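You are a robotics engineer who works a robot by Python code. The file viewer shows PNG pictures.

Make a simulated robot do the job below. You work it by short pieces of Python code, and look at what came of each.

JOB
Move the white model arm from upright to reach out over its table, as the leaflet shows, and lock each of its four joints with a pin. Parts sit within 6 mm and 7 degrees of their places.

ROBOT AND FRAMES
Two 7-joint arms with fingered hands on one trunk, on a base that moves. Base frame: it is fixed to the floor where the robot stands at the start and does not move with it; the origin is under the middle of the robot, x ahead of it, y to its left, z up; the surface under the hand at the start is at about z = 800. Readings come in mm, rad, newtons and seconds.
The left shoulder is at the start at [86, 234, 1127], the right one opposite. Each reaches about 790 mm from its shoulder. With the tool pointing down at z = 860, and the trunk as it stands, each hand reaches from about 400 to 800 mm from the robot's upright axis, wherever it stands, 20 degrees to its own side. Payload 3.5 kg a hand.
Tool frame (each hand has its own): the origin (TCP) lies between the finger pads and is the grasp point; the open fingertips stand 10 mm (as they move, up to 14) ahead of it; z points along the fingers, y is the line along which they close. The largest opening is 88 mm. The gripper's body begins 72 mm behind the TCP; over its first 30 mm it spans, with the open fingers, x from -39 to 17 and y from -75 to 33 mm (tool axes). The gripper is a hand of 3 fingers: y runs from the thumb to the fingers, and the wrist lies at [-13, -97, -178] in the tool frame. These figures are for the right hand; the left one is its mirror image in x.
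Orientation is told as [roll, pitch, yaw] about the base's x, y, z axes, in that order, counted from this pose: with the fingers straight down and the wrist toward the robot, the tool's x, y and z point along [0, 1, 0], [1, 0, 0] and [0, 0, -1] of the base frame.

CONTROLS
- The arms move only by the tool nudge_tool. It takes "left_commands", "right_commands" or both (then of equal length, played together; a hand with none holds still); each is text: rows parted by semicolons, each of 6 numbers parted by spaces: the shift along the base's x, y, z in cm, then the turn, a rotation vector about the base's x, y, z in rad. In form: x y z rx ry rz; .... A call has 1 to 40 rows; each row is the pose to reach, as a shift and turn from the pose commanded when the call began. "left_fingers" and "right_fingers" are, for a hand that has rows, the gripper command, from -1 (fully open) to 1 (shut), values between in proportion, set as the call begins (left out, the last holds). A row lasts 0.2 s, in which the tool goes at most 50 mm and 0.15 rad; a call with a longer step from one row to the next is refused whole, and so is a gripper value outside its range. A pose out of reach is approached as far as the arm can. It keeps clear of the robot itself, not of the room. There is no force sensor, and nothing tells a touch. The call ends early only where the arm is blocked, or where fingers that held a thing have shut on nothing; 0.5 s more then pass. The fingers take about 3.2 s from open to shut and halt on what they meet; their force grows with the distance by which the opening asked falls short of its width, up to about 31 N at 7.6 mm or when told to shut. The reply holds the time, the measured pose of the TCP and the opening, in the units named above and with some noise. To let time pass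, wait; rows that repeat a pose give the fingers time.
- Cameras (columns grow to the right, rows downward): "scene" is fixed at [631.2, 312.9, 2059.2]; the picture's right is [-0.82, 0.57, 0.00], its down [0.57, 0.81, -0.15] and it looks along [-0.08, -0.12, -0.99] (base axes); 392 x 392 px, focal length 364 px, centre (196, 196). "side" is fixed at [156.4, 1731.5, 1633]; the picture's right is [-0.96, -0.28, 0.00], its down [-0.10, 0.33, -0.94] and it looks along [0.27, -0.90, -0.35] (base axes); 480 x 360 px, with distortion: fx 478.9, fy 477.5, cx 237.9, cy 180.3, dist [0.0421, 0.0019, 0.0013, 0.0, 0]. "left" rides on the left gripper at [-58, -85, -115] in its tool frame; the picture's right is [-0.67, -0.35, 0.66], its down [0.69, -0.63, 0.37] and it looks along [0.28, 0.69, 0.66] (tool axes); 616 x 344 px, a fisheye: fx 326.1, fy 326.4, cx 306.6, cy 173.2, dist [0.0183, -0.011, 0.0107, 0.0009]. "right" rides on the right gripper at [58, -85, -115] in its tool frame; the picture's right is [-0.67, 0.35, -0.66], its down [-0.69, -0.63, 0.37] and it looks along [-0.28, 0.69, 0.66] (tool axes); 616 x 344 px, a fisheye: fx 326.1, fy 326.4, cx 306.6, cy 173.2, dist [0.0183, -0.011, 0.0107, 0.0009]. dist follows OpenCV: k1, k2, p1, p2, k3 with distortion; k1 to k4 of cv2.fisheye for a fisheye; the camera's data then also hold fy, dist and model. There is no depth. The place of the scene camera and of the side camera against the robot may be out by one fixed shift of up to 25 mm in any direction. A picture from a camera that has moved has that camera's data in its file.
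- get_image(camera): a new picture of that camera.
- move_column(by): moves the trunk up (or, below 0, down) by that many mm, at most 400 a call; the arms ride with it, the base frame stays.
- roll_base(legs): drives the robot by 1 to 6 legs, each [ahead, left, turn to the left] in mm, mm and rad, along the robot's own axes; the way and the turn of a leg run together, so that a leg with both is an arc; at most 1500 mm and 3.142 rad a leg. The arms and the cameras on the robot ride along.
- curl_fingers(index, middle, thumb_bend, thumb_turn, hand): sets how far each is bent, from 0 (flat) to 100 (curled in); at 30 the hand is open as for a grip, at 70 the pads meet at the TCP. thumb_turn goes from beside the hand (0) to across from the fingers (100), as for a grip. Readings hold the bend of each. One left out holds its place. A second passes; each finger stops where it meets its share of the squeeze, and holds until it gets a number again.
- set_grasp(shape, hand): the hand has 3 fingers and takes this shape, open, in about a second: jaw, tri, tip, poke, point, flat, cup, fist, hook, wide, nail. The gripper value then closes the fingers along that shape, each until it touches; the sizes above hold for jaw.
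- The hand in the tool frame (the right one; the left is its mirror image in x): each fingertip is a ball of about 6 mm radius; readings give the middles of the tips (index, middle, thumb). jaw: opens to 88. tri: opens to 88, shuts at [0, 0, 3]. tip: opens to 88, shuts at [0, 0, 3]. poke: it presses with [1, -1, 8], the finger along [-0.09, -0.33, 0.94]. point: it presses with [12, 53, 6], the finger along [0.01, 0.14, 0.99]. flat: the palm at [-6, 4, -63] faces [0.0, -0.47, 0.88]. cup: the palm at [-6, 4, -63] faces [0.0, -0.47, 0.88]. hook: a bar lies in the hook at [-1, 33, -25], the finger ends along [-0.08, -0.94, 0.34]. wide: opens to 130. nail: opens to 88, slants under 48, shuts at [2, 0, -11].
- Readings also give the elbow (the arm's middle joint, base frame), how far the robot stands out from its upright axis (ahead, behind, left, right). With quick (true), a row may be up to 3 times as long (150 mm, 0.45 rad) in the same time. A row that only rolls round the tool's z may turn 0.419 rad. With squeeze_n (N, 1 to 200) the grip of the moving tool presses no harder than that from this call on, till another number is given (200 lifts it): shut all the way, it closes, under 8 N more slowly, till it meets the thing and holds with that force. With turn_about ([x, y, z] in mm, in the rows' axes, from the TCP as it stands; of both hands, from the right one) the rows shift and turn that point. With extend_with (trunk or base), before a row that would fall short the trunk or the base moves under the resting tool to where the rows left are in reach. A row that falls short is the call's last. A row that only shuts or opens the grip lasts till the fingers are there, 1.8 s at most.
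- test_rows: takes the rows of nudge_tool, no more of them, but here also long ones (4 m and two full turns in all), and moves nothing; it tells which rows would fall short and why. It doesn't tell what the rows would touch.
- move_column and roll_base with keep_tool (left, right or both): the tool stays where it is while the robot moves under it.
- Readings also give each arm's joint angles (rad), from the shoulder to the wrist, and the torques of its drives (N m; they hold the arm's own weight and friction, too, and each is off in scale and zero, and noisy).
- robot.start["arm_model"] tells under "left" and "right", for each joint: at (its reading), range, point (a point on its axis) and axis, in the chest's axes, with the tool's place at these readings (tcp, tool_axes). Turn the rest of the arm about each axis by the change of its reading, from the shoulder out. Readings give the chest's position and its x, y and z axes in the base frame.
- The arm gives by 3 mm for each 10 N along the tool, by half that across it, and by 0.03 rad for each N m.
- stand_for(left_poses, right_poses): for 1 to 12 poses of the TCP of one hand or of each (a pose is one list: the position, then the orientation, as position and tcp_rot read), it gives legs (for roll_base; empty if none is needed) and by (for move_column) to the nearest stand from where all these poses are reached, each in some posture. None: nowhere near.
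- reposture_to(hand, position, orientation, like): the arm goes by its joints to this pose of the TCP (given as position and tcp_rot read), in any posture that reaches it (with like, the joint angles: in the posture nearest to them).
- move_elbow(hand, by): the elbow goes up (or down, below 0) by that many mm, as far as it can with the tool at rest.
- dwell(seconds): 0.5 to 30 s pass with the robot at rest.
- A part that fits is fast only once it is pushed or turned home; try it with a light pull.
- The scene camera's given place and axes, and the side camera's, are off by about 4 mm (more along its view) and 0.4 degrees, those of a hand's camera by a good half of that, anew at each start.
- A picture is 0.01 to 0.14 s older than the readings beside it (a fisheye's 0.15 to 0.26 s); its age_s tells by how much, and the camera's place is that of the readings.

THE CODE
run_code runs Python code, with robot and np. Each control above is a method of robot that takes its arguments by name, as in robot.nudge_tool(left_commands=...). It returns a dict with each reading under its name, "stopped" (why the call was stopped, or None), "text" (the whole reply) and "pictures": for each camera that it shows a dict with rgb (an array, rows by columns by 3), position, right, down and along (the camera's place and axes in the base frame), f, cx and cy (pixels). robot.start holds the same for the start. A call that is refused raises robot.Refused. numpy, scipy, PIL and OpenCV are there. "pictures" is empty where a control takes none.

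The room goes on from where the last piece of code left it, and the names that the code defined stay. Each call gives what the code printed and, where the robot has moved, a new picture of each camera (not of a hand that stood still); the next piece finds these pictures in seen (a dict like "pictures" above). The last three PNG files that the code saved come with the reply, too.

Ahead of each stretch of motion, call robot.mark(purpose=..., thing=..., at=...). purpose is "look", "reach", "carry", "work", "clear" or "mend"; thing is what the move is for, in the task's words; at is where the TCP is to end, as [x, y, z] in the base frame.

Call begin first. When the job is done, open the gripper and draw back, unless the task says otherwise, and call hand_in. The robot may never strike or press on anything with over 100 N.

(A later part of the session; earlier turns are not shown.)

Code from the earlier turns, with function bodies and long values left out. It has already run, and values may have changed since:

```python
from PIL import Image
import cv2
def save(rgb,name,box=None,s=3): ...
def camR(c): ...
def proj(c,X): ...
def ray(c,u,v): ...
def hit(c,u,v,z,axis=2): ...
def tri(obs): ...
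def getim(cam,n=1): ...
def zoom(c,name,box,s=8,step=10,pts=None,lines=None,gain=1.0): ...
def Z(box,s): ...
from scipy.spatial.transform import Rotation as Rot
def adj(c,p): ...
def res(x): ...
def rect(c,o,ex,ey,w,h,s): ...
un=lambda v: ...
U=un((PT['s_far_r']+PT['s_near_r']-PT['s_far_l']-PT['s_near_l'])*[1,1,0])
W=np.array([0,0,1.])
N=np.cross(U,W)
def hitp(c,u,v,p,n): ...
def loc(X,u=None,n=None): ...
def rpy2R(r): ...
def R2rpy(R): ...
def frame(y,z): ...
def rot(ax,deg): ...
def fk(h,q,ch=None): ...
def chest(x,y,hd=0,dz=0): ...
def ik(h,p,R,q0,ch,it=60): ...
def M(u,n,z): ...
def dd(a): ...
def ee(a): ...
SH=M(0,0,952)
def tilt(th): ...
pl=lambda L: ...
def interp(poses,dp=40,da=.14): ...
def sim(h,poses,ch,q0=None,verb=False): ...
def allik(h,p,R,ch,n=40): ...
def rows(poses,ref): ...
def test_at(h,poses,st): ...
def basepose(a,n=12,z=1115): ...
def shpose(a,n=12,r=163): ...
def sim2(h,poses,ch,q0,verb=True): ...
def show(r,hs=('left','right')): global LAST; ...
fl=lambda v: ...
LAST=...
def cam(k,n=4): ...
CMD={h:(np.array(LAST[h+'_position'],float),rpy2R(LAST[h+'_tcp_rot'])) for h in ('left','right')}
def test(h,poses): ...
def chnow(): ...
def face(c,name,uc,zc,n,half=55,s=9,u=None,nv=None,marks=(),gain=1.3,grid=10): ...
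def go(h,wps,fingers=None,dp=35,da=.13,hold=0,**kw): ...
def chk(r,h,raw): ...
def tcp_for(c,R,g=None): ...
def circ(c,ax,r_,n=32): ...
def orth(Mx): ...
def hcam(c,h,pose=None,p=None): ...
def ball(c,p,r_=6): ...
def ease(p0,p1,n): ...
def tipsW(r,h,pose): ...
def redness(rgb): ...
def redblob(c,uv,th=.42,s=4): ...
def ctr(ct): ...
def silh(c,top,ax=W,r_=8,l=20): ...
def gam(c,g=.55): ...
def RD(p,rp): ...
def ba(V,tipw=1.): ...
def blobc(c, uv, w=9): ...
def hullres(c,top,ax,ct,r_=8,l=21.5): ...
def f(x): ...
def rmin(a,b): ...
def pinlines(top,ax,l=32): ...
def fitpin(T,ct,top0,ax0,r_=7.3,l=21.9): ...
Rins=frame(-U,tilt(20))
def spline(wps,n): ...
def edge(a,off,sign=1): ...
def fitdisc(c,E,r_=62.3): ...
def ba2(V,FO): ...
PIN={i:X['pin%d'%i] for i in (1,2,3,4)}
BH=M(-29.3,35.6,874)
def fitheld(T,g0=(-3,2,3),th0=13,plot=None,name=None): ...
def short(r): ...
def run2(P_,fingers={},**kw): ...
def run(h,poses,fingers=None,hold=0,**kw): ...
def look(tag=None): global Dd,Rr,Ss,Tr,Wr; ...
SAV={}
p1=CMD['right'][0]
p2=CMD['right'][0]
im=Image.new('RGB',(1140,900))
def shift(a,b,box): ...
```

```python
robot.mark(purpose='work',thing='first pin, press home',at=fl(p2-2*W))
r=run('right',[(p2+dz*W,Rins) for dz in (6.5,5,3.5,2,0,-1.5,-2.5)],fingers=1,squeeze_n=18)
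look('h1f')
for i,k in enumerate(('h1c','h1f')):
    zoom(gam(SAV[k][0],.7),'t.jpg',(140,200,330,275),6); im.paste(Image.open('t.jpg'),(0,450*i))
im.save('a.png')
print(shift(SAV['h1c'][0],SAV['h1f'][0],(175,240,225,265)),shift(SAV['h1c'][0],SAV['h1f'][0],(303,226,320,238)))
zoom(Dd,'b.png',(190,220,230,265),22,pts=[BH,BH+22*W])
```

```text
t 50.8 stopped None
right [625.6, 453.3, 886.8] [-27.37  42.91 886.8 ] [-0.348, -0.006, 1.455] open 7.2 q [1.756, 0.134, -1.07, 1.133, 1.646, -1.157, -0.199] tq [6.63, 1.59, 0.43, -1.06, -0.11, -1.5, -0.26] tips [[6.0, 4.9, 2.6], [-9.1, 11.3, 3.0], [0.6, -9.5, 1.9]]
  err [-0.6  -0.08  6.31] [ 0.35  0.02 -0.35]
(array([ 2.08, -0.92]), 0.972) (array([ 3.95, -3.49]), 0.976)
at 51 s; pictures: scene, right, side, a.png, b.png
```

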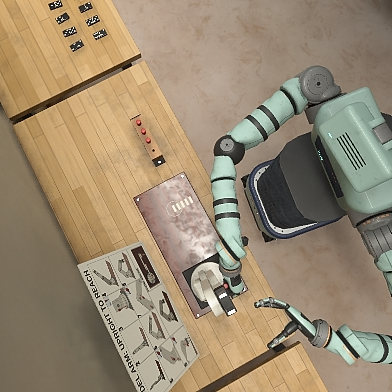

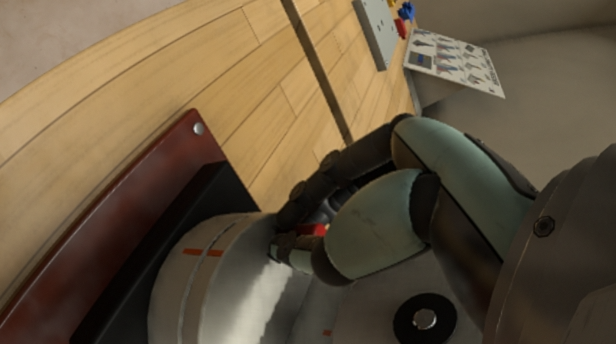

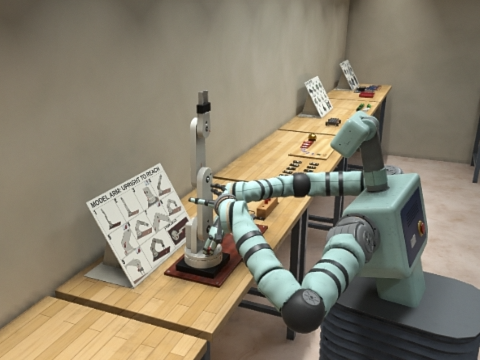

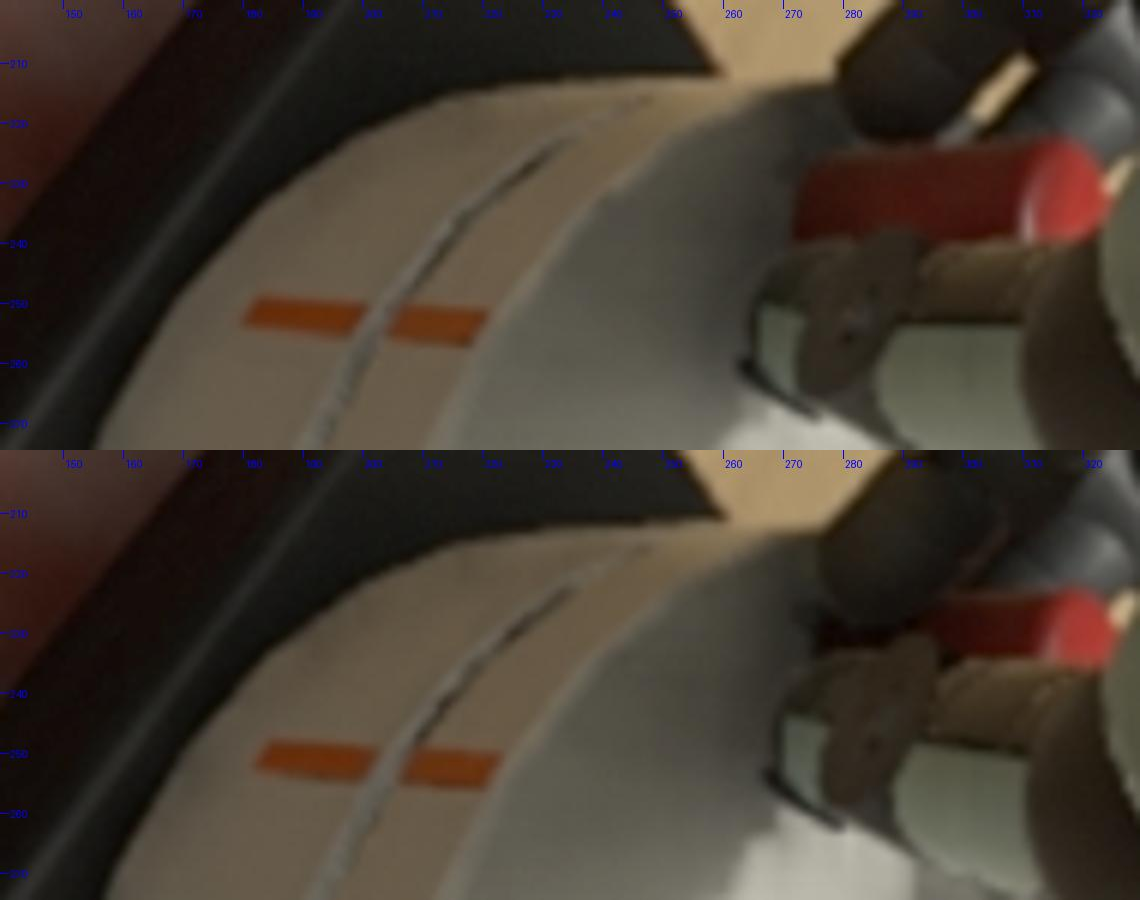

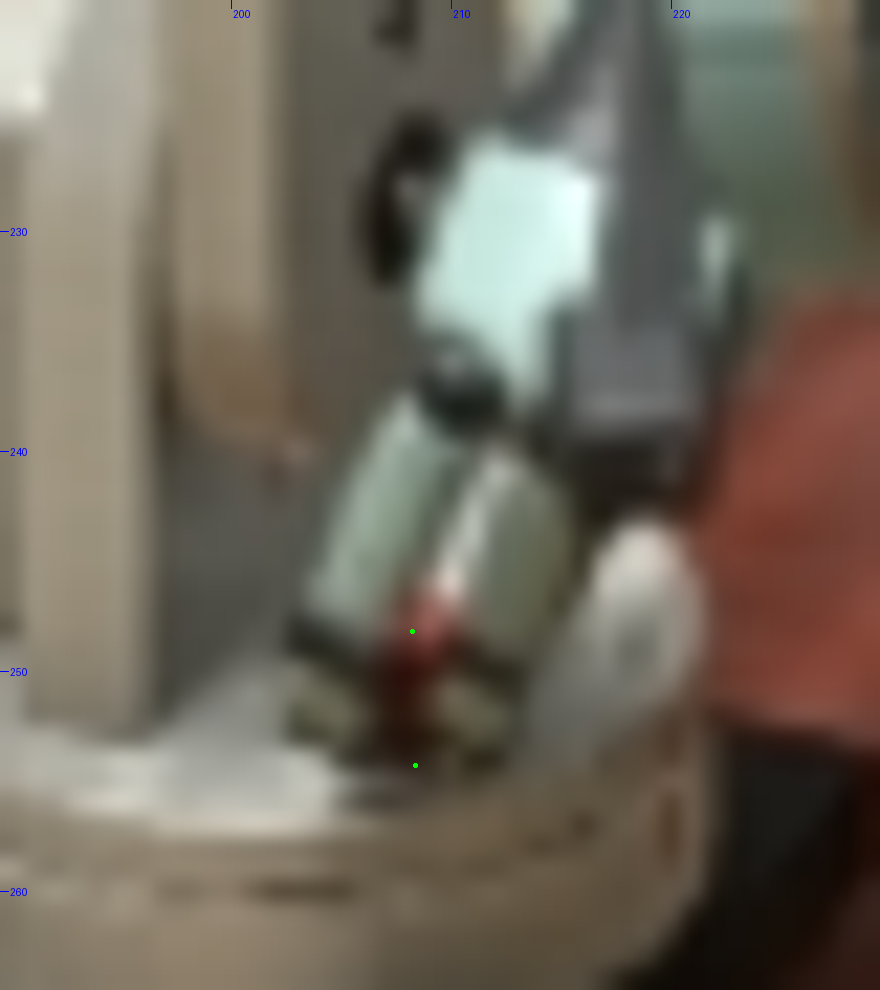

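```python
robot.mark(purpose='work',thing='first pin, light pull',at=fl(p2+7*W))
r=run('right',[(p2+dz*W,Rins) for dz in (1,4.5,7)])
look('h1g')
for i,k in enumerate(('h1f','h1g')):
    zoom(gam(SAV[k][0],.7),'t.jpg',(140,200,330,275),6); im.paste(Image.open('t.jpg'),(0,450*i))
im.save('a.png')
print(shift(SAV['h1f'][0],SAV['h1g'][0],(175,240,225,265)),shift(SAV['h1f'][0],SAV['h1g'][0],(305,224,322,234)))
```

```text
t 51.9 stopped None
right [625.2, 452.6, 890.3] [-26.63  43.23 890.3 ] [-0.349, -0.001, 1.457] open 6.2 q [1.766, 0.141, -1.068, 1.143, 1.655, -1.173, -0.185] tq [13.95, 3.48, 6.78, 0.38, -0.43, 0.19, -0.26] tips [[6.0, 4.9, 2.6], [-10.1, 10.7, 3.7], [1.6, -8.8, 2.9]]
  err [-1.   -0.78  0.31] [ 0.06 -0.   -0.24]
(array([-4.65, -3.84]), 0.905) (array([-0.22, -1.13]), 0.997)
at 52 s; pictures: scene, right, side, a.png
```

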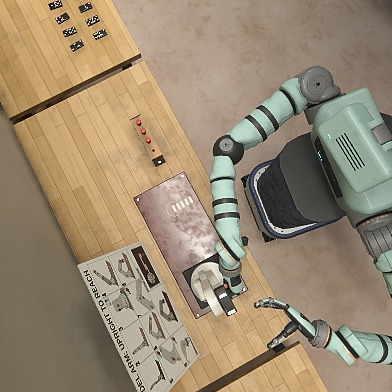

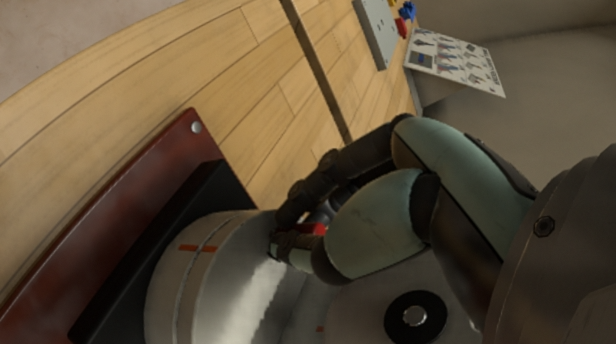

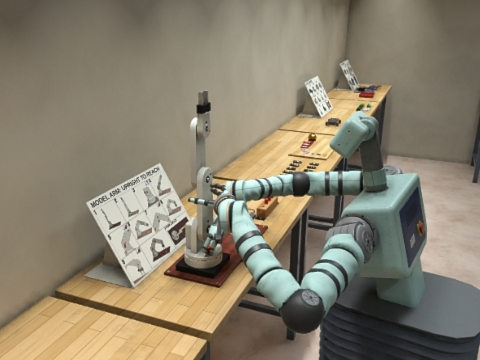

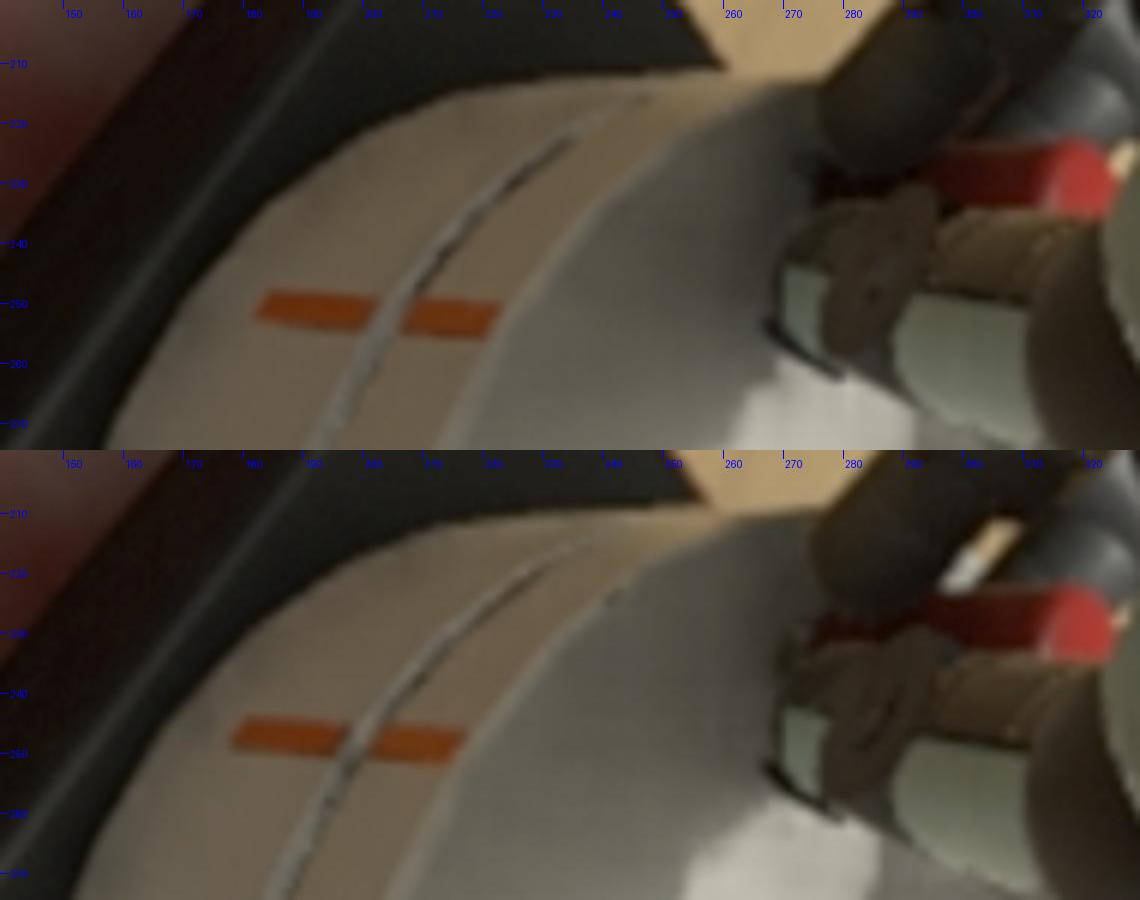

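```python
robot.mark(purpose='work',thing='first pin, press home',at=fl(p2+2.5*W))
r=run('right',[(p2+dz*W,Rins) for dz in (4.5,2.5)])
p3=CMD['right'][0]; OUT=(p3+40*W+45*N+15*U,Rins)
robot.mark(purpose='clear',thing='first pin',at=fl(OUT[0]))
r=run('right',[CMD['right']]*4+spline([CMD['right'],(p3+20*W+5*N,Rins),OUT],6),fingers=0.25)
look('h1out')
zoom(gam(Wr,.7),'a.png',(190,230,330,330),8,lines=[circ(BH,W,8),circ(BH+22*W,W,8),circ(M(0,0,874),W,62.3,90)])
zoom(Dd,'b.png',(190,220,230,265),22,pts=[BH,BH+22*W])
SHL=M(5.2,0,950.8)
def shpose(a,n=13.5,r=164): return (SHL+r*dd(a)+n*N,frame(ee(a),-N))
LPa=spline([CMD['left'],(M(-5,55,1118),frame(U,-N)),shpose(0.3,36),shpose(0.3)],10)
print(test('left',LPa+[shpose(a) for a in range(5,51,5)]))
```

```text
t 52.8 stopped None
right [625.9, 451.2, 887.2] [-25.32  42.38 887.2 ] [-0.349, -0.001, 1.459] open 6.1 q [1.759, 0.14, -1.07, 1.145, 1.648, -1.169, -0.187] tq [13.48, 3.78, 6.07, -0.2, -0.51, 0.15, -0.27] tips [[4.9, 4.5, 2.1], [-11.9, 11.7, 4.1], [1.5, -8.2, 2.1]]
  err [-0.3  -2.18  1.71] [ 0.06 -0.   -0.12]
t 56.2 stopped None
right [579.9, 442.9, 925.7] [-12.03  87.19 925.7 ] [-0.352, -0.002, 1.456] open 31.7 q [1.794, 0.267, -1.073, 1.435, 1.649, -1.25, 0.054] tq [12.6, 1.93, 6.71, 0.15, 0.06, 0.17, -0.15] tips [[4.7, 22.3, 4.4], [-10.5, 23.0, 2.9], [-0.7, -23.4, 3.3]]
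  err [ 0.07 -0.5   0.21] [ 0.1  -0.18 -0.29]
left hand would fall short: row 15, 16, 17, 18, 19, 20 (row 15: the arm would meet the other arm; short by 13.0 mm and 0.087 rad; the last pose is in reach with the trunk moved by -50.0 mm; with extend_with the robot looks for a place from which the rows are in reach)
at 56 s; pictures: scene, right, side, a.png, b.png
```

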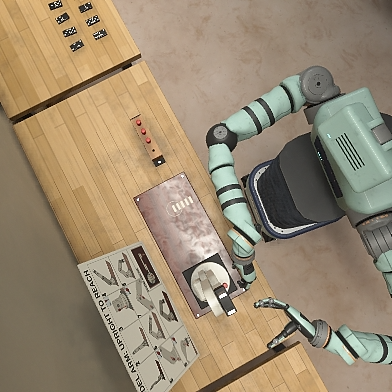

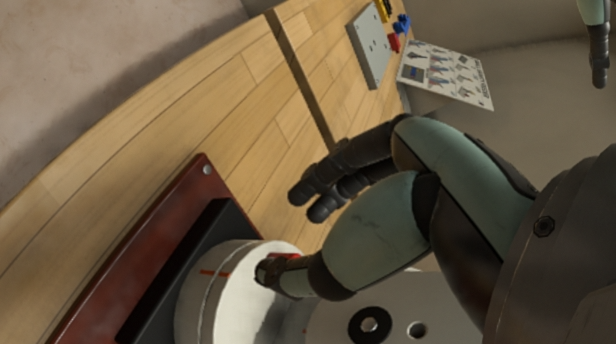

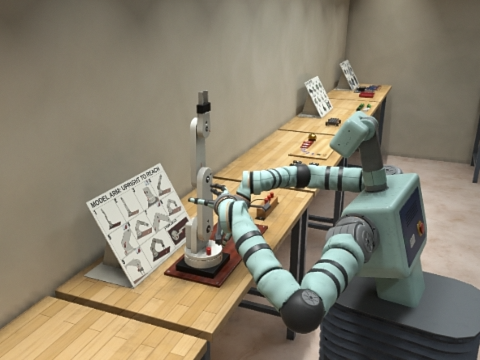

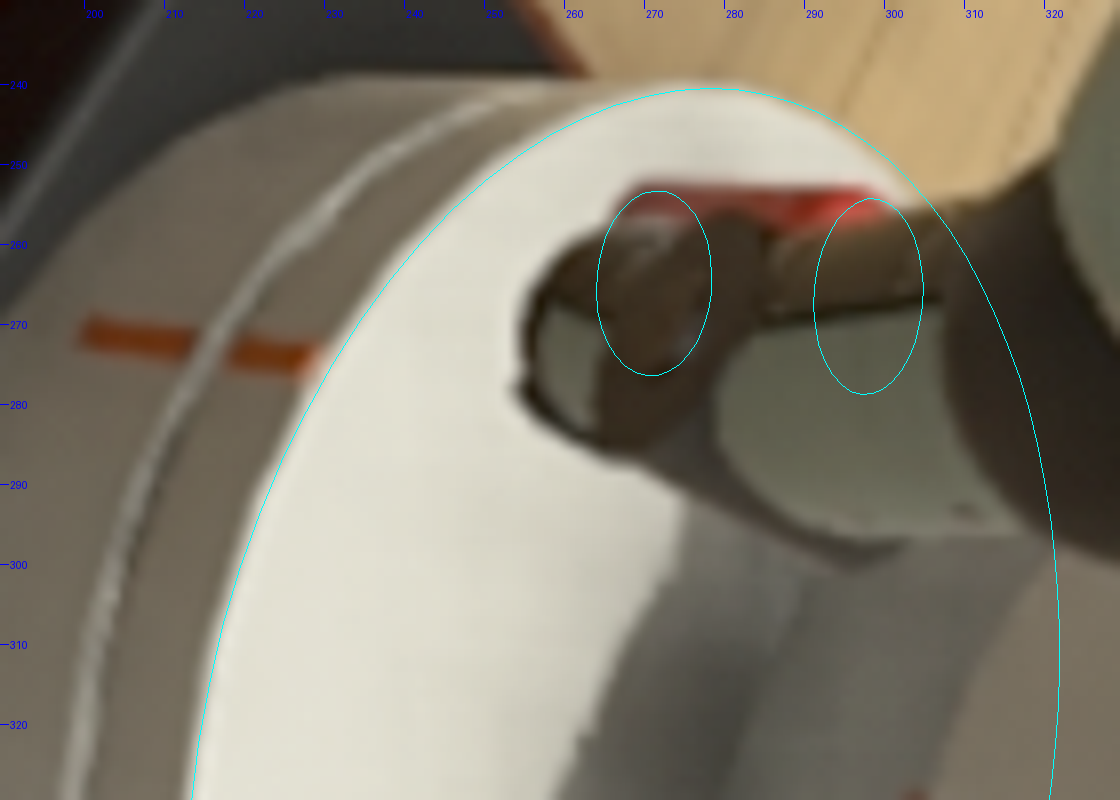

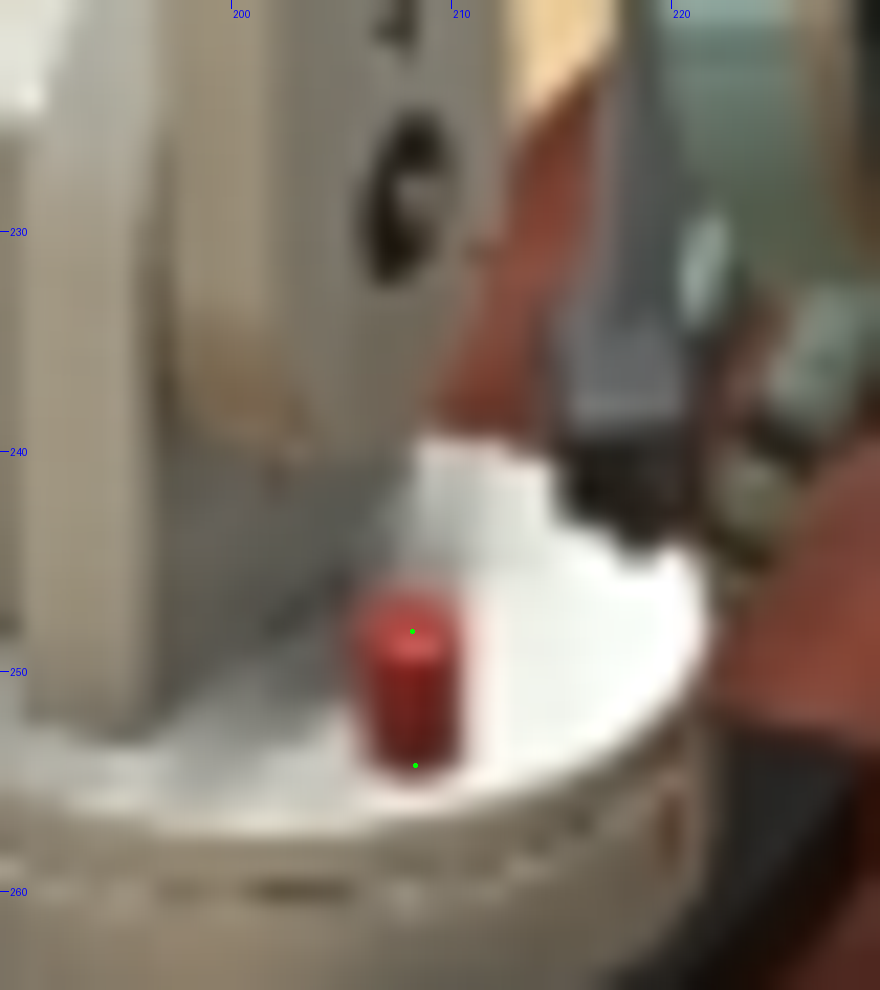

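```python
Rg2=rot(W,-50)@frame(-U,-W); GC=np.array([-1.3,.7,3.])
def gpose(i,dz=0): return tcp_for(PIN[i]+(dz-10)*W,Rg2)
robot.mark(purpose='reach',thing='white model arm, upper link, and second pin',at=fl(shpose(0.3)[0]))
RPa=spline([CMD['right'],(M(250,85,950),rot(W,-20)@frame(-U,tilt(10))),gpose(2,50)],18)
r=run2({'right':RPa,'left':[CMD['left']]*5+spline([CMD['left'],(M(-5,55,1118),frame(U,-N)),shpose(0.3,36),shpose(0.3)],13)})
L13=cam('left'); R13=cam('right'); pose13=CMD['right']
fa=face(hcam(L13,'left',CMD['left']),'a.png',0,1050,19.5,half=100,s=5,marks=[(5.2,950.8,40),(5.2,978,5),(6,1122,36),(6,1122,11)])
zoom(gam(hcam(R13,'right',pose13),.8),'b.png',(200,200,330,344),6,lines=[circ(PIN[i]+(1-dz)*W,W,8) for i in (2,3,4) for dz in (0,22)])
```

```text
t 61.0 stopped None
right [568.3, -85.5, 904.2] [514.46  40.88 904.2 ] [0.001, 0.005, 0.586] open 31.7 q [1.319, 1.33, -0.852, 1.47, 2.185, -1.299, -0.096] tq [10.97, 5.87, 6.9, -0.14, 0.28, 0.18, -0.16] tips [[4.7, 22.3, 4.4], [-10.5, 23.0, 2.9], [-0.7, -23.4, 3.3]]
  err [-0.38 -0.54 -0.16] [-0.11  0.27 -0.14]
t 61.0 stopped None
left [651.7, 417.2, 1113.8] [   5.65   13.01 1113.8 ] [1.573, -0.001, -1.679] open 85.6 q [-0.157, 2.265, 0.539, 2.262, -0.073, -0.625, 0.991] tq [7.77, 5.0, 5.14, -2.62, -0.35, -0.37, 0.01] tips [[-4.5, 49.4, 1.7], [8.2, 49.1, 3.3], [-0.1, -51.9, 0.7]]
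  err [ 0.53  0.35 -1.  ] [-0.37 -0.09  0.09]
at 61 s; pictures: scene, right, left, side, a.png, b.png
```

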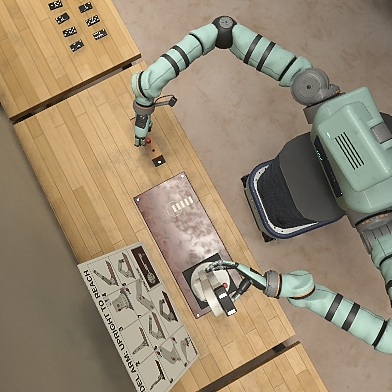

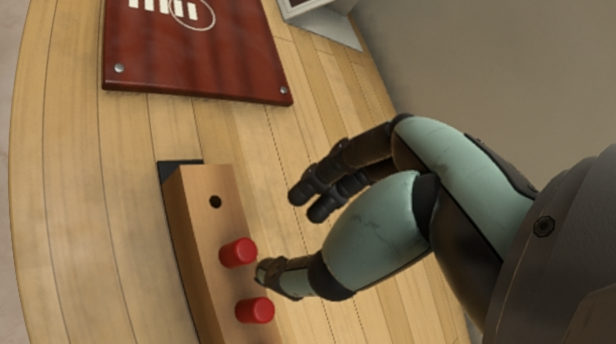

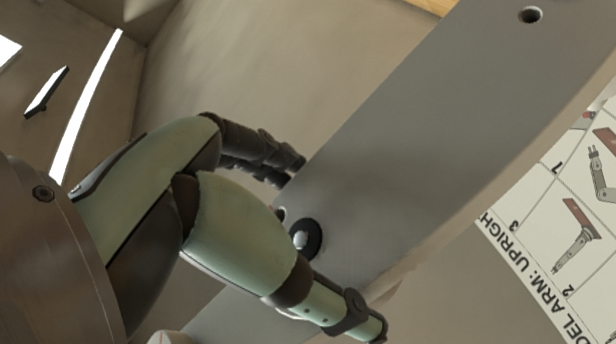

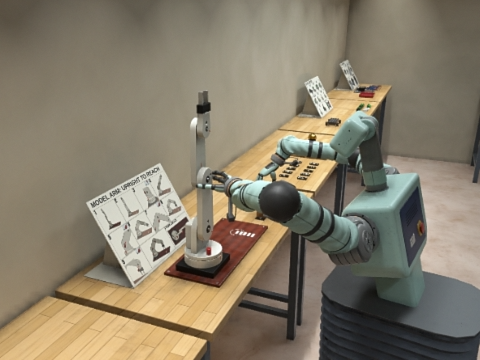

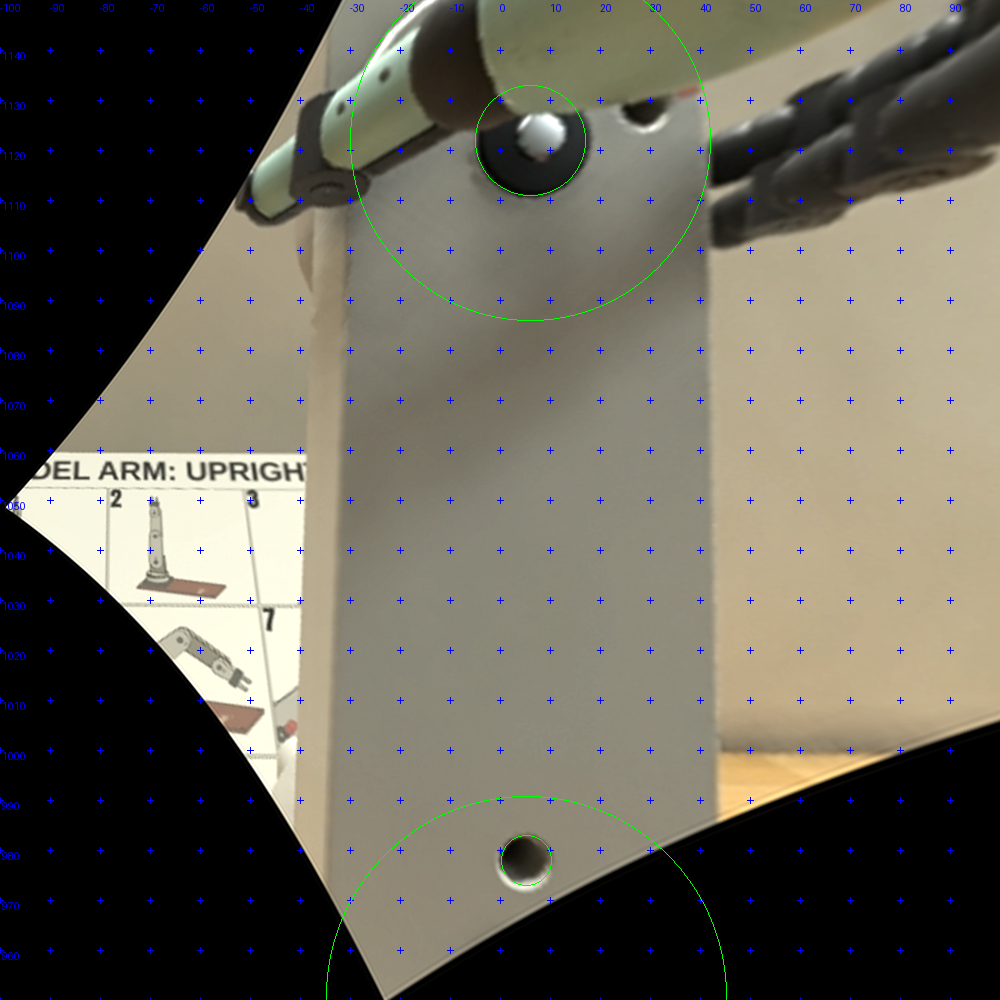

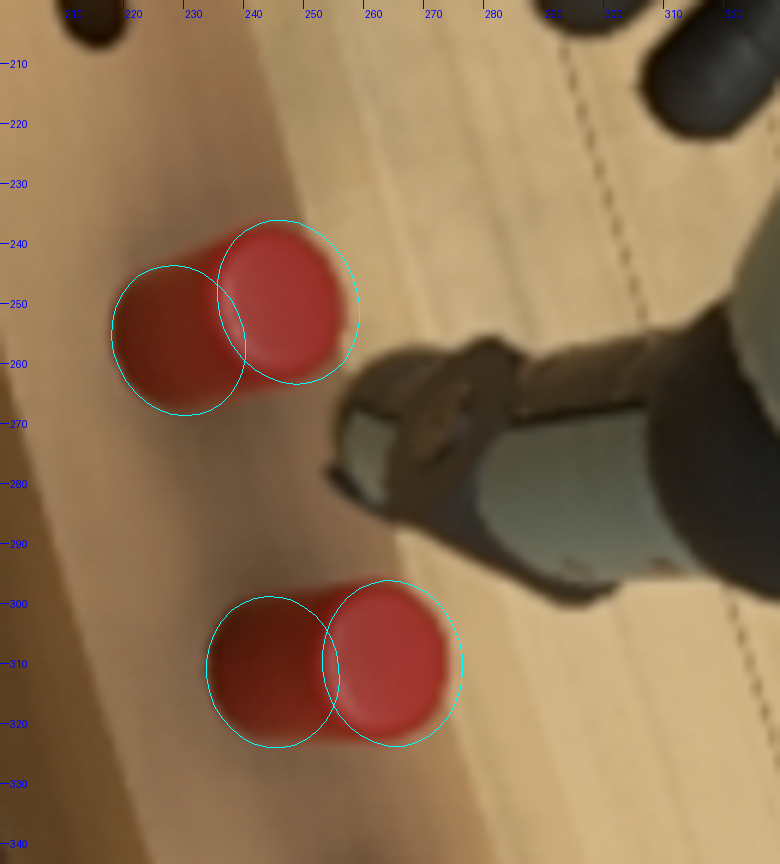

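```python
angs=[1.5,3.5,6.5,10,14,18,22,26,30,34,38,41.5,44.5,46.8,48.4,49.4,50]
tt=test('left',[shpose(a) for a in angs]); print(tt); assert tt.startswith('every')
robot.mark(purpose='work',thing='model arm shoulder joint',at=fl(shpose(50)[0]))
r=run2({'left':[CMD['left']],'right':ease(CMD['right'],gpose(2),7)},{'left':1},squeeze_n=25)
assert 60<r['left_opening']<76
r=run('left',[shpose(a) for a in angs])
L14=cam('left'); look('g2'); rdL14=RD(r['left_position'],r['left_tcp_rot'])
SH=M(0,0,950)
zoom(Dd,'a.png',(170,140,290,270),8,lines=[[SH+20*N,SH+20*N+445*dd(50)]])
zoom(gam(Wr,.8),'b.png',(230,180,340,300),7,lines=[circ(PIN[2]+(0-dz)*W,W,7.7) for dz in (0,21)])
zoom(Ss,'c.png',(130,160,250,320),6,lines=[[SH+11*N,SH+11*N+445*dd(50)]])
```

```text
left hand would fall short: row 12, 13, 14, 15, 16, 17 (row 12: joint 2 at its end (1 is at the shoulder); short by 6.0 mm and 0.035 rad; another posture of the arm reaches the last pose; with extend_with the robot looks for a place from which the rows are in reach)
Traceback (most recent call last):
  File "code54", line 3, in <module>
    tt=test('left',[shpose(a) for a in angs]); print(tt); assert tt.startswith('every')
                                                                 ~~~~~~~~~~~~~^^^^^^^^^
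AssertionError
at 61 s; pictures: scene, side
```

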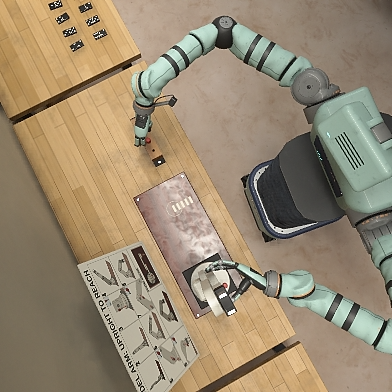

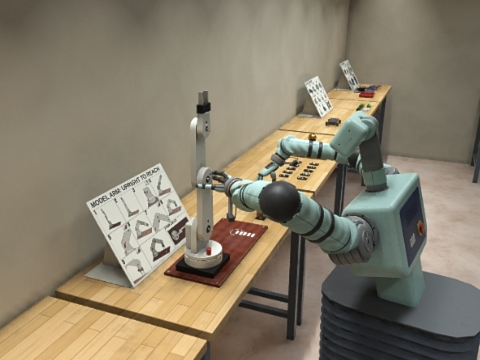

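```python
def selfmotion(h,q,ch,dz):
    q=np.array(q,float); p,R,pts,_=fk(h,q,ch); z0=pts[3][2]
    for i in range(600):
        P_,RT,pts,axs=fk(h,q,ch)
        if (pts[3][2]-z0-dz)*np.sign(dz)>=0: break
        J=np.vstack([np.cross(axs,P_-pts).T/300,axs.T]); nv=np.linalg.svd(J)[2][-1]
        if (fk(h,q+.01*nv,ch)[2][3][2]-pts[3][2])*dz<0: nv=-nv
        e=np.r_[(p-P_)/300,Rot.from_matrix(R@RT.T).as_rotvec()]; q=q+.02*nv+np.linalg.pinv(J)@e
    return q,pts[3]
ch=chnow(); print(LAST['left_elbow'])
ELL=SHL+171*dd(50)
def elpose(a,n=-7,r=100): return (ELL+r*dd(a)+n*N,frame(ee(a),-N))
for dz in (-100,-200,-280):
    q,el=selfmotion('left',LAST['left_joint angles'],ch,dz); print(dz,q,el)
    sim('left',[shpose(25),shpose(50),elpose(50),elpose(85),elpose(120)],ch,q,True)
```

```text
[345.5, 770.0, 1223.2]
-100 [-1.69  2.15  2.17  2.24  0.37 -0.62  0.17] [ 375.68  802.63 1123.55]
[-0.64  2.43  1.19  2.14  0.78 -0.75 -0.04] err 0.001 marg 0.14 elbow [ 398.  719. 1216.] wr [ 476.  450. 1152.]
[-0.81  2.54  1.39  2.03  1.16 -1.11 -0.43] err 0.301 marg 0.03 elbow [ 424.  691. 1203.] wr [ 486.  414. 1155.]
[-0.75  2.54  1.5   1.79  1.38 -1.2  -0.53] err 0.736 marg 0.03 elbow [ 415.  689. 1216.] wr [ 515.  421. 1243.]
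[-0.8   2.54  1.5   1.8   1.66 -1.71 -0.66] err 1.136 marg 0.03 elbow [ 421.  690. 1207.] wr [ 525.  423. 1222.]
[-0.92  2.54  1.45  1.85  2.03 -2.35 -0.5 ] err 1.447 marg 0.03 elbow [ 432.  693. 1187.] wr [ 537.  426. 1161.]
-200 [-2.28  2.46  2.89  2.27  0.75 -0.8  -0.41] [ 393.72  787.32 1022.99]
[-0.65  2.43  1.2   2.14  0.78 -0.75 -0.05] err 0.001 marg 0.14 elbow [ 399.  720. 1215.] wr [ 476.  450. 1152.]
[-0.81  2.54  1.39  2.03  1.16 -1.11 -0.43] err 0.301 marg 0.03 elbow [ 424.  691. 1203.] wr [ 486.  414. 1155.]
[-0.75  2.54  1.5   1.79  1.38 -1.2  -0.53] err 0.736 marg 0.03 elbow [ 415.  689. 1216.] wr [ 515.  421. 1243.]
[-0.8   2.54  1.5   1.8   1.66 -1.71 -0.66] err 1.136 marg 0.03 elbow [ 421.  690. 1207.] wr [ 525.  423. 1222.]
[-0.92  2.54  1.45  1.85  2.03 -2.35 -0.5 ] err 1.447 marg 0.03 elbow [ 432.  693. 1187.] wr [ 537.  426. 1161.]
-280 [-2.35  2.79  3.12  2.28  0.97 -1.04 -0.74] [402.6  738.22 942.39]
[-0.64  2.43  1.18  2.14  0.78 -0.75 -0.04] err 0.001 marg 0.14 elbow [ 398.  719. 1216.] wr [ 476.  450. 1152.]
[-0.81  2.54  1.39  2.03  1.16 -1.11 -0.43] err 0.301 marg 0.03 elbow [ 424.  691. 1203.] wr [ 486.  414. 1155.]
[-0.75  2.54  1.5   1.79  1.38 -1.2  -0.53] err 0.736 marg 0.03 elbow [ 415.  689. 1216.] wr [ 515.  421. 1243.]
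[-0.8   2.54  1.5   1.8   1.66 -1.71 -0.66] err 1.136 marg 0.03 elbow [ 421.  690. 1207.] wr [ 525.  423. 1222.]
[-0.92  2.54  1.45  1.85  2.03 -2.35 -0.5 ] err 1.447 marg 0.03 elbow [ 432.  693. 1187.] wr [ 537.  426. 1161.]
at 61 s; pictures: none, as the robot has not moved
```

```python
def trace(h,q,ch,sgn=1,n=260):
    q=np.array(q,float); p,R,pts,_=fk(h,q,ch); prev=np.eye(7)[0]*sgn; out=[]
    for i in range(n):
        P_,RT,pts,axs=fk(h,q,ch); out.append((q.copy(),pts[3]))
        J=np.vstack([np.cross(axs,P_-pts).T/300,axs.T]); nv=np.linalg.svd(J)[2][-1]
        if nv@prev<0: nv=-nv
        prev=nv; e=np.r_[(p-P_)/300,Rot.from_matrix(R@RT.T).as_rotvec()]; q=q+.03*nv+np.linalg.pinv(J)@e
    return out
for q,el in trace('left',LAST['left_joint angles'],ch)[::12]: print(q,el.round())
print(robot.test_rows(left_commands=rows([shpose(a) for a in angs],CMD['left']))['text'])
for n_ in (7,12,25,40): print(n_,test('left',[shpose(a) for a in np.linspace(0,50,n_+1)[1:]]))
```

```text
[-0.16  2.27  0.54  2.26 -0.07 -0.62  0.99] [ 345.  771. 1224.]
[-0.02  2.37  0.36  2.27 -0.19 -0.67  1.22] [ 335.  752. 1249.]
[ 0.06  2.5   0.22  2.28 -0.3  -0.74  1.47] [ 323.  725. 1276.]
[ 0.11  2.67  0.1   2.28 -0.38 -0.85  1.74] [ 309.  688. 1302.]
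[ 0.12  2.85 -0.    2.28 -0.42 -0.98  1.99] [ 296.  642. 1322.]
[ 0.1   3.04 -0.1   2.28 -0.41 -1.14  2.24] [ 285.  589. 1333.]
[ 0.07  3.23 -0.19  2.28 -0.36 -1.31  2.47] [ 277.  534. 1332.]
[ 0.02  3.42 -0.28  2.27 -0.28 -1.47  2.69] [ 273.  481. 1319.]
[-0.04  3.6  -0.39  2.27 -0.18 -1.63  2.91] [ 272.  432. 1297.]
[-0.12  3.76 -0.5   2.26 -0.06 -1.78  3.13] [ 275.  391. 1267.]
[-0.23  3.9  -0.63  2.26  0.08 -1.91  3.34] [ 280.  358. 1232.]
[-0.36  4.02 -0.77  2.25  0.22 -2.03  3.55] [ 287.  334. 1194.]
[-0.51  4.12 -0.94  2.24  0.36 -2.12  3.75] [ 296.  318. 1155.]
[-0.68  4.2  -1.12  2.24  0.5  -2.19  3.93] [ 305.  310. 1117.]
[-0.88  4.24 -1.32  2.23  0.64 -2.24  4.1 ] [ 314.  308. 1080.]
[-1.08  4.26 -1.54  2.23  0.76 -2.27  4.26] [ 324.  312. 1044.]
[-1.3   4.25 -1.76  2.23  0.87 -2.27  4.41] [ 334.  321. 1009.]
[-1.52  4.21 -1.98  2.24  0.97 -2.24  4.55] [345. 339. 972.]
[-1.72  4.12 -2.21  2.24  1.05 -2.18  4.68] [356. 366. 935.]
[-1.91  3.99 -2.41  2.25  1.11 -2.07  4.81] [369. 407. 900.]
[-2.07  3.81 -2.6   2.26  1.15 -1.92  4.94] [381. 461. 872.]
[-2.19  3.6  -2.75  2.27  1.15 -1.73  5.06] [392. 526. 857.]
left hand would fall short: row 12, 13, 14, 15, 16, 17 (row 12: joint 2 at its end (1 is at the shoulder); short by 6.0 mm and 0.035 rad; another posture of the arm reaches the last pose; with extend_with the robot looks for a place from which the rows are in reach)
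left fingertips at the last pose, as now bent (base frame): [[639.0, 266.0, 1015.0], [638.0, 255.0, 1023.0], [644.0, 327.0, 1094.0]]
7 left hand would fall short: row 6, 7 (row 6: joint 2 at its end (1 is at the shoulder); short by 13.0 mm and 0.07 rad; another posture of the arm reaches the last pose; with extend_with the robot looks for a place from which the rows are in reach)
12 left hand would fall short: row 10, 11, 12 (row 10: joint 2 at its end (1 is at the shoulder); short by 6.0 mm and 0.035 rad; another posture of the arm reaches the last pose; with extend_with the robot looks for a place from which the rows are in reach)
25 left hand would fall short: row 21, 22, 23, 24, 25 (row 21: joint 2 at its end (1 is at the shoulder); short by 7.0 mm and 0.052 rad; another posture of the arm reaches the last pose; with extend_with the robot looks for a place from which the rows are in reach)
40 left hand would fall short: row 33, 34, 35, 36, 37, 38, 39, 40 (row 33: joint 2 at its end (1 is at the shoulder); short by 6.0 mm and 0.035 rad; another posture of the arm reaches the last pose; with extend_with the robot looks for a place from which the rows are in reach)
at 61 s; pictures: scene, side
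```

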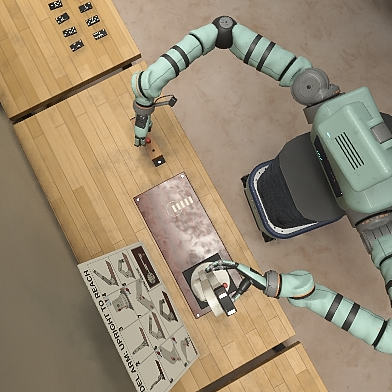

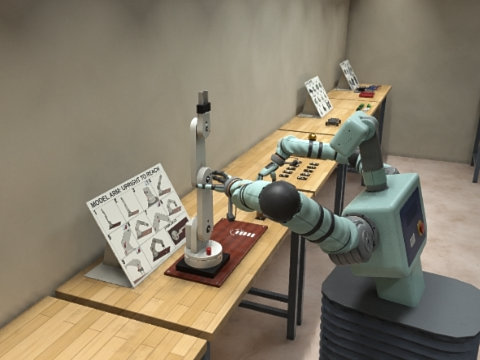

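```python
q0=np.array(LAST['left_joint angles']); P0,RR0,_,_=fk('left',q0,ch)
for qg in ([1.4,1.68,-0.85,2.36,0.45,-0.66,0.17],[0.8,1.5,-0.1,2.36,0.8,-0.8,-0.2],[0.6,0.9,0,2.3,0.86,-1.1,-0.8]):
    q1,e,pts=ik('left',P0,RR0,qg,ch,14); print(q1,e,pts[3].round())
    print(np.array([loc(fk('left',q0*(1-t)+q1*t,ch)[0])-loc(P0) for t in np.linspace(0,1,7)]).round().tolist())
def chmove(ch,dx,dy,dth=0,dz=0):
    b=np.r_[LAST['robot x, y, heading'][:2],0]; Rz=rot(W,dth) if dth else np.eye(3); return (b+Rz@(ch[0]-b)+[dx,dy,dz],Rz@ch[1])
for dx,dy,dth in [(-10,-40,0),(-20,-70,0),(-25,-100,0),(0,0,-8),(-10,-40,-6)]:
    c2=chmove(ch,dx,dy,dth); q,e,pts=ik('left',P0,RR0,q0,c2,14); print((dx,dy,dth),q,e)
    tr=trace('left',q,c2,-1,200); print('   ',[(tuple(q[:3].round(1).tolist()),int(el[2])) for q,el in tr[::20]])
```

```text
[ 1.41  1.67 -0.86  2.37  0.48 -0.68  0.17] 5.50907427028168e-14 [ 391.  808. 1119.]
[[0.0, 0.0, 0.0], [-51.0, -6.0, 21.0], [-86.0, -9.0, 29.0], [-97.0, -10.0, 25.0], [-85.0, -12.0, 16.0], [-50.0, -10.0, 7.0], [0.0, -0.0, 0.0]]
[ 0.98  1.42 -0.3   2.34  0.8  -0.84 -0.25] 3.8865774664745323e-13 [ 414.  799. 1038.]
[[0.0, 0.0, 0.0], [-54.0, -7.0, 26.0], [-92.0, -10.0, 35.0], [-108.0, -12.0, 30.0], [-96.0, -14.0, 18.0], [-59.0, -12.0, 6.0], [-0.0, 0.0, -0.0]]
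[ 0.88  0.95  0.01  2.34  1.06 -1.21 -0.65] 9.49919363421894e-12 [440. 731. 923.]
[[0.0, 0.0, 0.0], [-75.0, -9.0, 43.0], [-131.0, -11.0, 53.0], [-156.0, -13.0, 39.0], [-140.0, -18.0, 15.0], [-85.0, -18.0, -1.0], [0.0, 0.0, 0.0]]
(-10, -40, 0) [-0.04  2.1   0.42  2.24 -0.13 -0.46  0.84] 3.0932354206894073e-09
    [((-0.0, 2.1, 0.4), 1190), ((-0.4, 2.0, 0.8), 1169), ((-0.8, 2.0, 1.2), 1158), ((-1.2, 2.0, 1.6), 1150), ((-1.6, 2.0, 2.1), 1141), ((-2.0, 2.0, 2.5), 1127), ((-2.4, 2.1, 2.8), 1098), ((-2.5, 2.3, 3.1), 1043), ((-2.5, 2.6, 3.2), 967), ((-2.4, 3.0, 3.4), 896)]
(-20, -70, 0) [ 0.09  1.94  0.32  2.21 -0.   -0.31  0.54] 2.4866721938678556e-05
    [((0.1, 1.9, 0.3), 1152), ((-0.3, 1.9, 0.7), 1150), ((-0.8, 1.9, 1.2), 1149), ((-1.2, 1.9, 1.6), 1149), ((-1.6, 1.9, 2.0), 1148), ((-2.1, 1.9, 2.4), 1148), ((-2.5, 1.9, 2.8), 1146), ((-2.7, 2.0, 3.1), 1127), ((-2.7, 2.1, 3.2), 1091), ((-2.7, 2.3, 3.2), 1037)]
(-25, -100, 0) [-0.27  1.83  0.7   2.15  0.25 -0.19  0.14] 5.2102616970801336e-05
    [((-0.3, 1.8, 0.7), 1124), ((-0.6, 1.9, 1.0), 1135), ((-1.0, 1.9, 1.4), 1144), ((-1.4, 1.9, 1.8), 1151), ((-1.8, 1.9, 2.1), 1160), ((-2.2, 1.8, 2.5), 1174), ((-2.6, 1.7, 2.8), 1205), ((-2.8, 1.5, 2.9), 1265), ((-3.0, 1.2, 2.8), 1321), ((-3.1, 0.9, 2.7), 1350)]
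(0, 0, -8) [ 0.22  1.73  0.36  2.4   0.63 -0.68  0.02] 1.656813008891248e-05
    [((0.2, 1.7, 0.4), 1094), ((-0.2, 1.8, 0.7), 1126), ((-0.6, 1.9, 1.1), 1139), ((-1.0, 1.9, 1.5), 1146), ((-1.5, 1.9, 1.9), 1154), ((-1.9, 1.8, 2.3), 1164), ((-2.3, 1.8, 2.7), 1185), ((-2.6, 1.6, 2.9), 1232), ((-2.8, 1.4, 2.9), 1291), ((-2.9, 1.1, 2.9), 1343)]
(-10, -40, -6) [-0.11  1.72  0.64  2.32  0.61 -0.49 -0.09] 1.7009678910466707e-05
    [((-0.1, 1.7, 0.6), 1095), ((-0.5, 1.8, 1.0), 1121), ((-0.9, 1.8, 1.3), 1138), ((-1.3, 1.8, 1.7), 1151), ((-1.8, 1.8, 2.1), 1167), ((-2.2, 1.7, 2.4), 1189), ((-2.5, 1.6, 2.7), 1227), ((-2.7, 1.4, 2.8), 1282), ((-2.9, 1.1, 2.8), 1335), ((-3.0, 0.8, 2.7), 1362)]
at 61 s; pictures: none, as the robot has not moved
```

```python
BK=shpose(0.3,50)
q1,e,pts=ik('left',*BK,[1.2,1.5,-0.6,2.42,0.7,-0.8,-0.1],ch,14); print(q1,e,pts[3])
WRL=ELL+160*dd(120)
def wrpose(a,n=13.5,r=64): return (WRL+r*dd(a)+n*N,frame(ee(a),-N))
sim('left',[shpose(0),shpose(25),shpose(50),elpose(50),elpose(85),elpose(120),wrpose(120),wrpose(180)],ch,q1,True)
robot.mark(purpose='mend',thing='left arm posture for the shoulder joint',at=fl(shpose(0.3)[0]))
r=run('left',ease(CMD['left'],BK,3))
r=robot.reposture_to(hand='left',position=fl(BK[0]),orientation=fl(R2rpy(BK[1])),like=fl(q1)); show(r); CMD['left']=BK
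print(np.array(r['left_position'])-BK[0]); print(test('left',ease(BK,shpose(0.3),4)+[shpose(a) for a in angs]))
L13=cam('left')
fa=face(hcam(L13,'left',CMD['left']),'a.png',0,1040,19.5,half=110,s=4.5,marks=[(5.2,950.8,13),(5.2,978,5),(6,1122,36),(6,1122,11)])
```

```text
[ 1.1   1.63 -0.47  2.47  0.64 -0.82  0.06] 2.1910009647461695e-11 [ 388.37  815.23 1092.39]
[ 1.13  1.55 -0.53  2.34  0.65 -0.75 -0.06] err 0.000 marg 0.17 elbow [ 405.  805. 1077.] wr [ 485.  534. 1127.]
[ 1.58  1.3  -0.88  2.28  1.04 -1.2  -0.4 ] err 0.000 marg 0.19 elbow [ 470.  732. 1096.] wr [ 476.  450. 1152.]
[ 1.79  1.03 -1.11  2.16  1.22 -1.59 -0.52] err 0.000 marg 0.28 elbow [ 507.  647. 1108.] wr [ 466.  365. 1139.]
[ 1.99  0.77 -1.11  1.8   1.34 -1.62 -0.61] err 0.000 marg 0.52 elbow [ 511.  560. 1146.] wr [ 478.  281. 1207.]
[ 2.12  0.55 -1.36  1.59  1.59 -1.91 -0.83] err 0.000 marg 0.77 elbow [ 495.  488. 1163.] wr [ 469.  202. 1167.]
[ 2.2   0.38 -1.66  1.48  1.79 -2.13 -0.99] err 0.000 marg 0.73 elbow [ 476.  437. 1164.] wr [ 465.  160. 1088.]
[ 2.09 -0.07 -1.63  0.91  1.66 -2.06 -1.13] err 0.000 marg 0.33 elbow [ 416.  335. 1088.] wr [ 432.   55. 1026.]
[ 2.02 -0.2  -2.06  0.84  1.97 -2.59 -1.45] err 0.000 marg 0.20 elbow [ 398.  321. 1045.] wr [434.  73. 904.]
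t 62.0 stopped None
left [614.2, 421.6, 1113.1] [   5.39   50.77 1113.1 ] [1.573, 0.001, -1.679] open 85.6 q [-0.005, 2.199, 0.454, 2.409, 0.079, -0.693, 0.871] tq [6.32, 5.58, 4.94, -2.58, -0.46, -0.3, 0.05] tips [[-4.5, 49.4, 1.7], [8.2, 49.1, 3.3], [-0.1, -51.9, 0.7]]
  err [-0.69  0.75 -1.7 ] [-0.25 -0.1   0.08]
t 64.0 stopped None
left [614.9, 421.2, 1115.2] [   5.71   50.03 1115.2 ] [1.569, 0.004, -1.681] open 85.6 q [1.066, 1.634, -0.429, 2.478, 0.668, -0.82, 0.049] tq [7.11, 7.16, 5.58, -1.56, -0.52, 0.0, 0.08] tips [[-4.5, 49.4, 1.7], [8.2, 49.1, 3.3], [-0.1, -51.9, 0.7]]
right [568.2, -85.5, 904.2] [514.47  40.98 904.2 ] [0.001, 0.005, 0.586] open 31.7 q [1.318, 1.328, -0.852, 1.47, 2.183, -1.297, -0.098] tq [10.42, 6.3, 6.92, -0.12, 0.21, 0.26, -0.17] tips [[4.7, 22.3, 4.4], [-10.5, 23.0, 2.9], [-0.7, -23.4, 3.3]]
[0.01 0.35 0.4 ]
every row is in reach
at 64 s; pictures: scene, left, side, a.png
```

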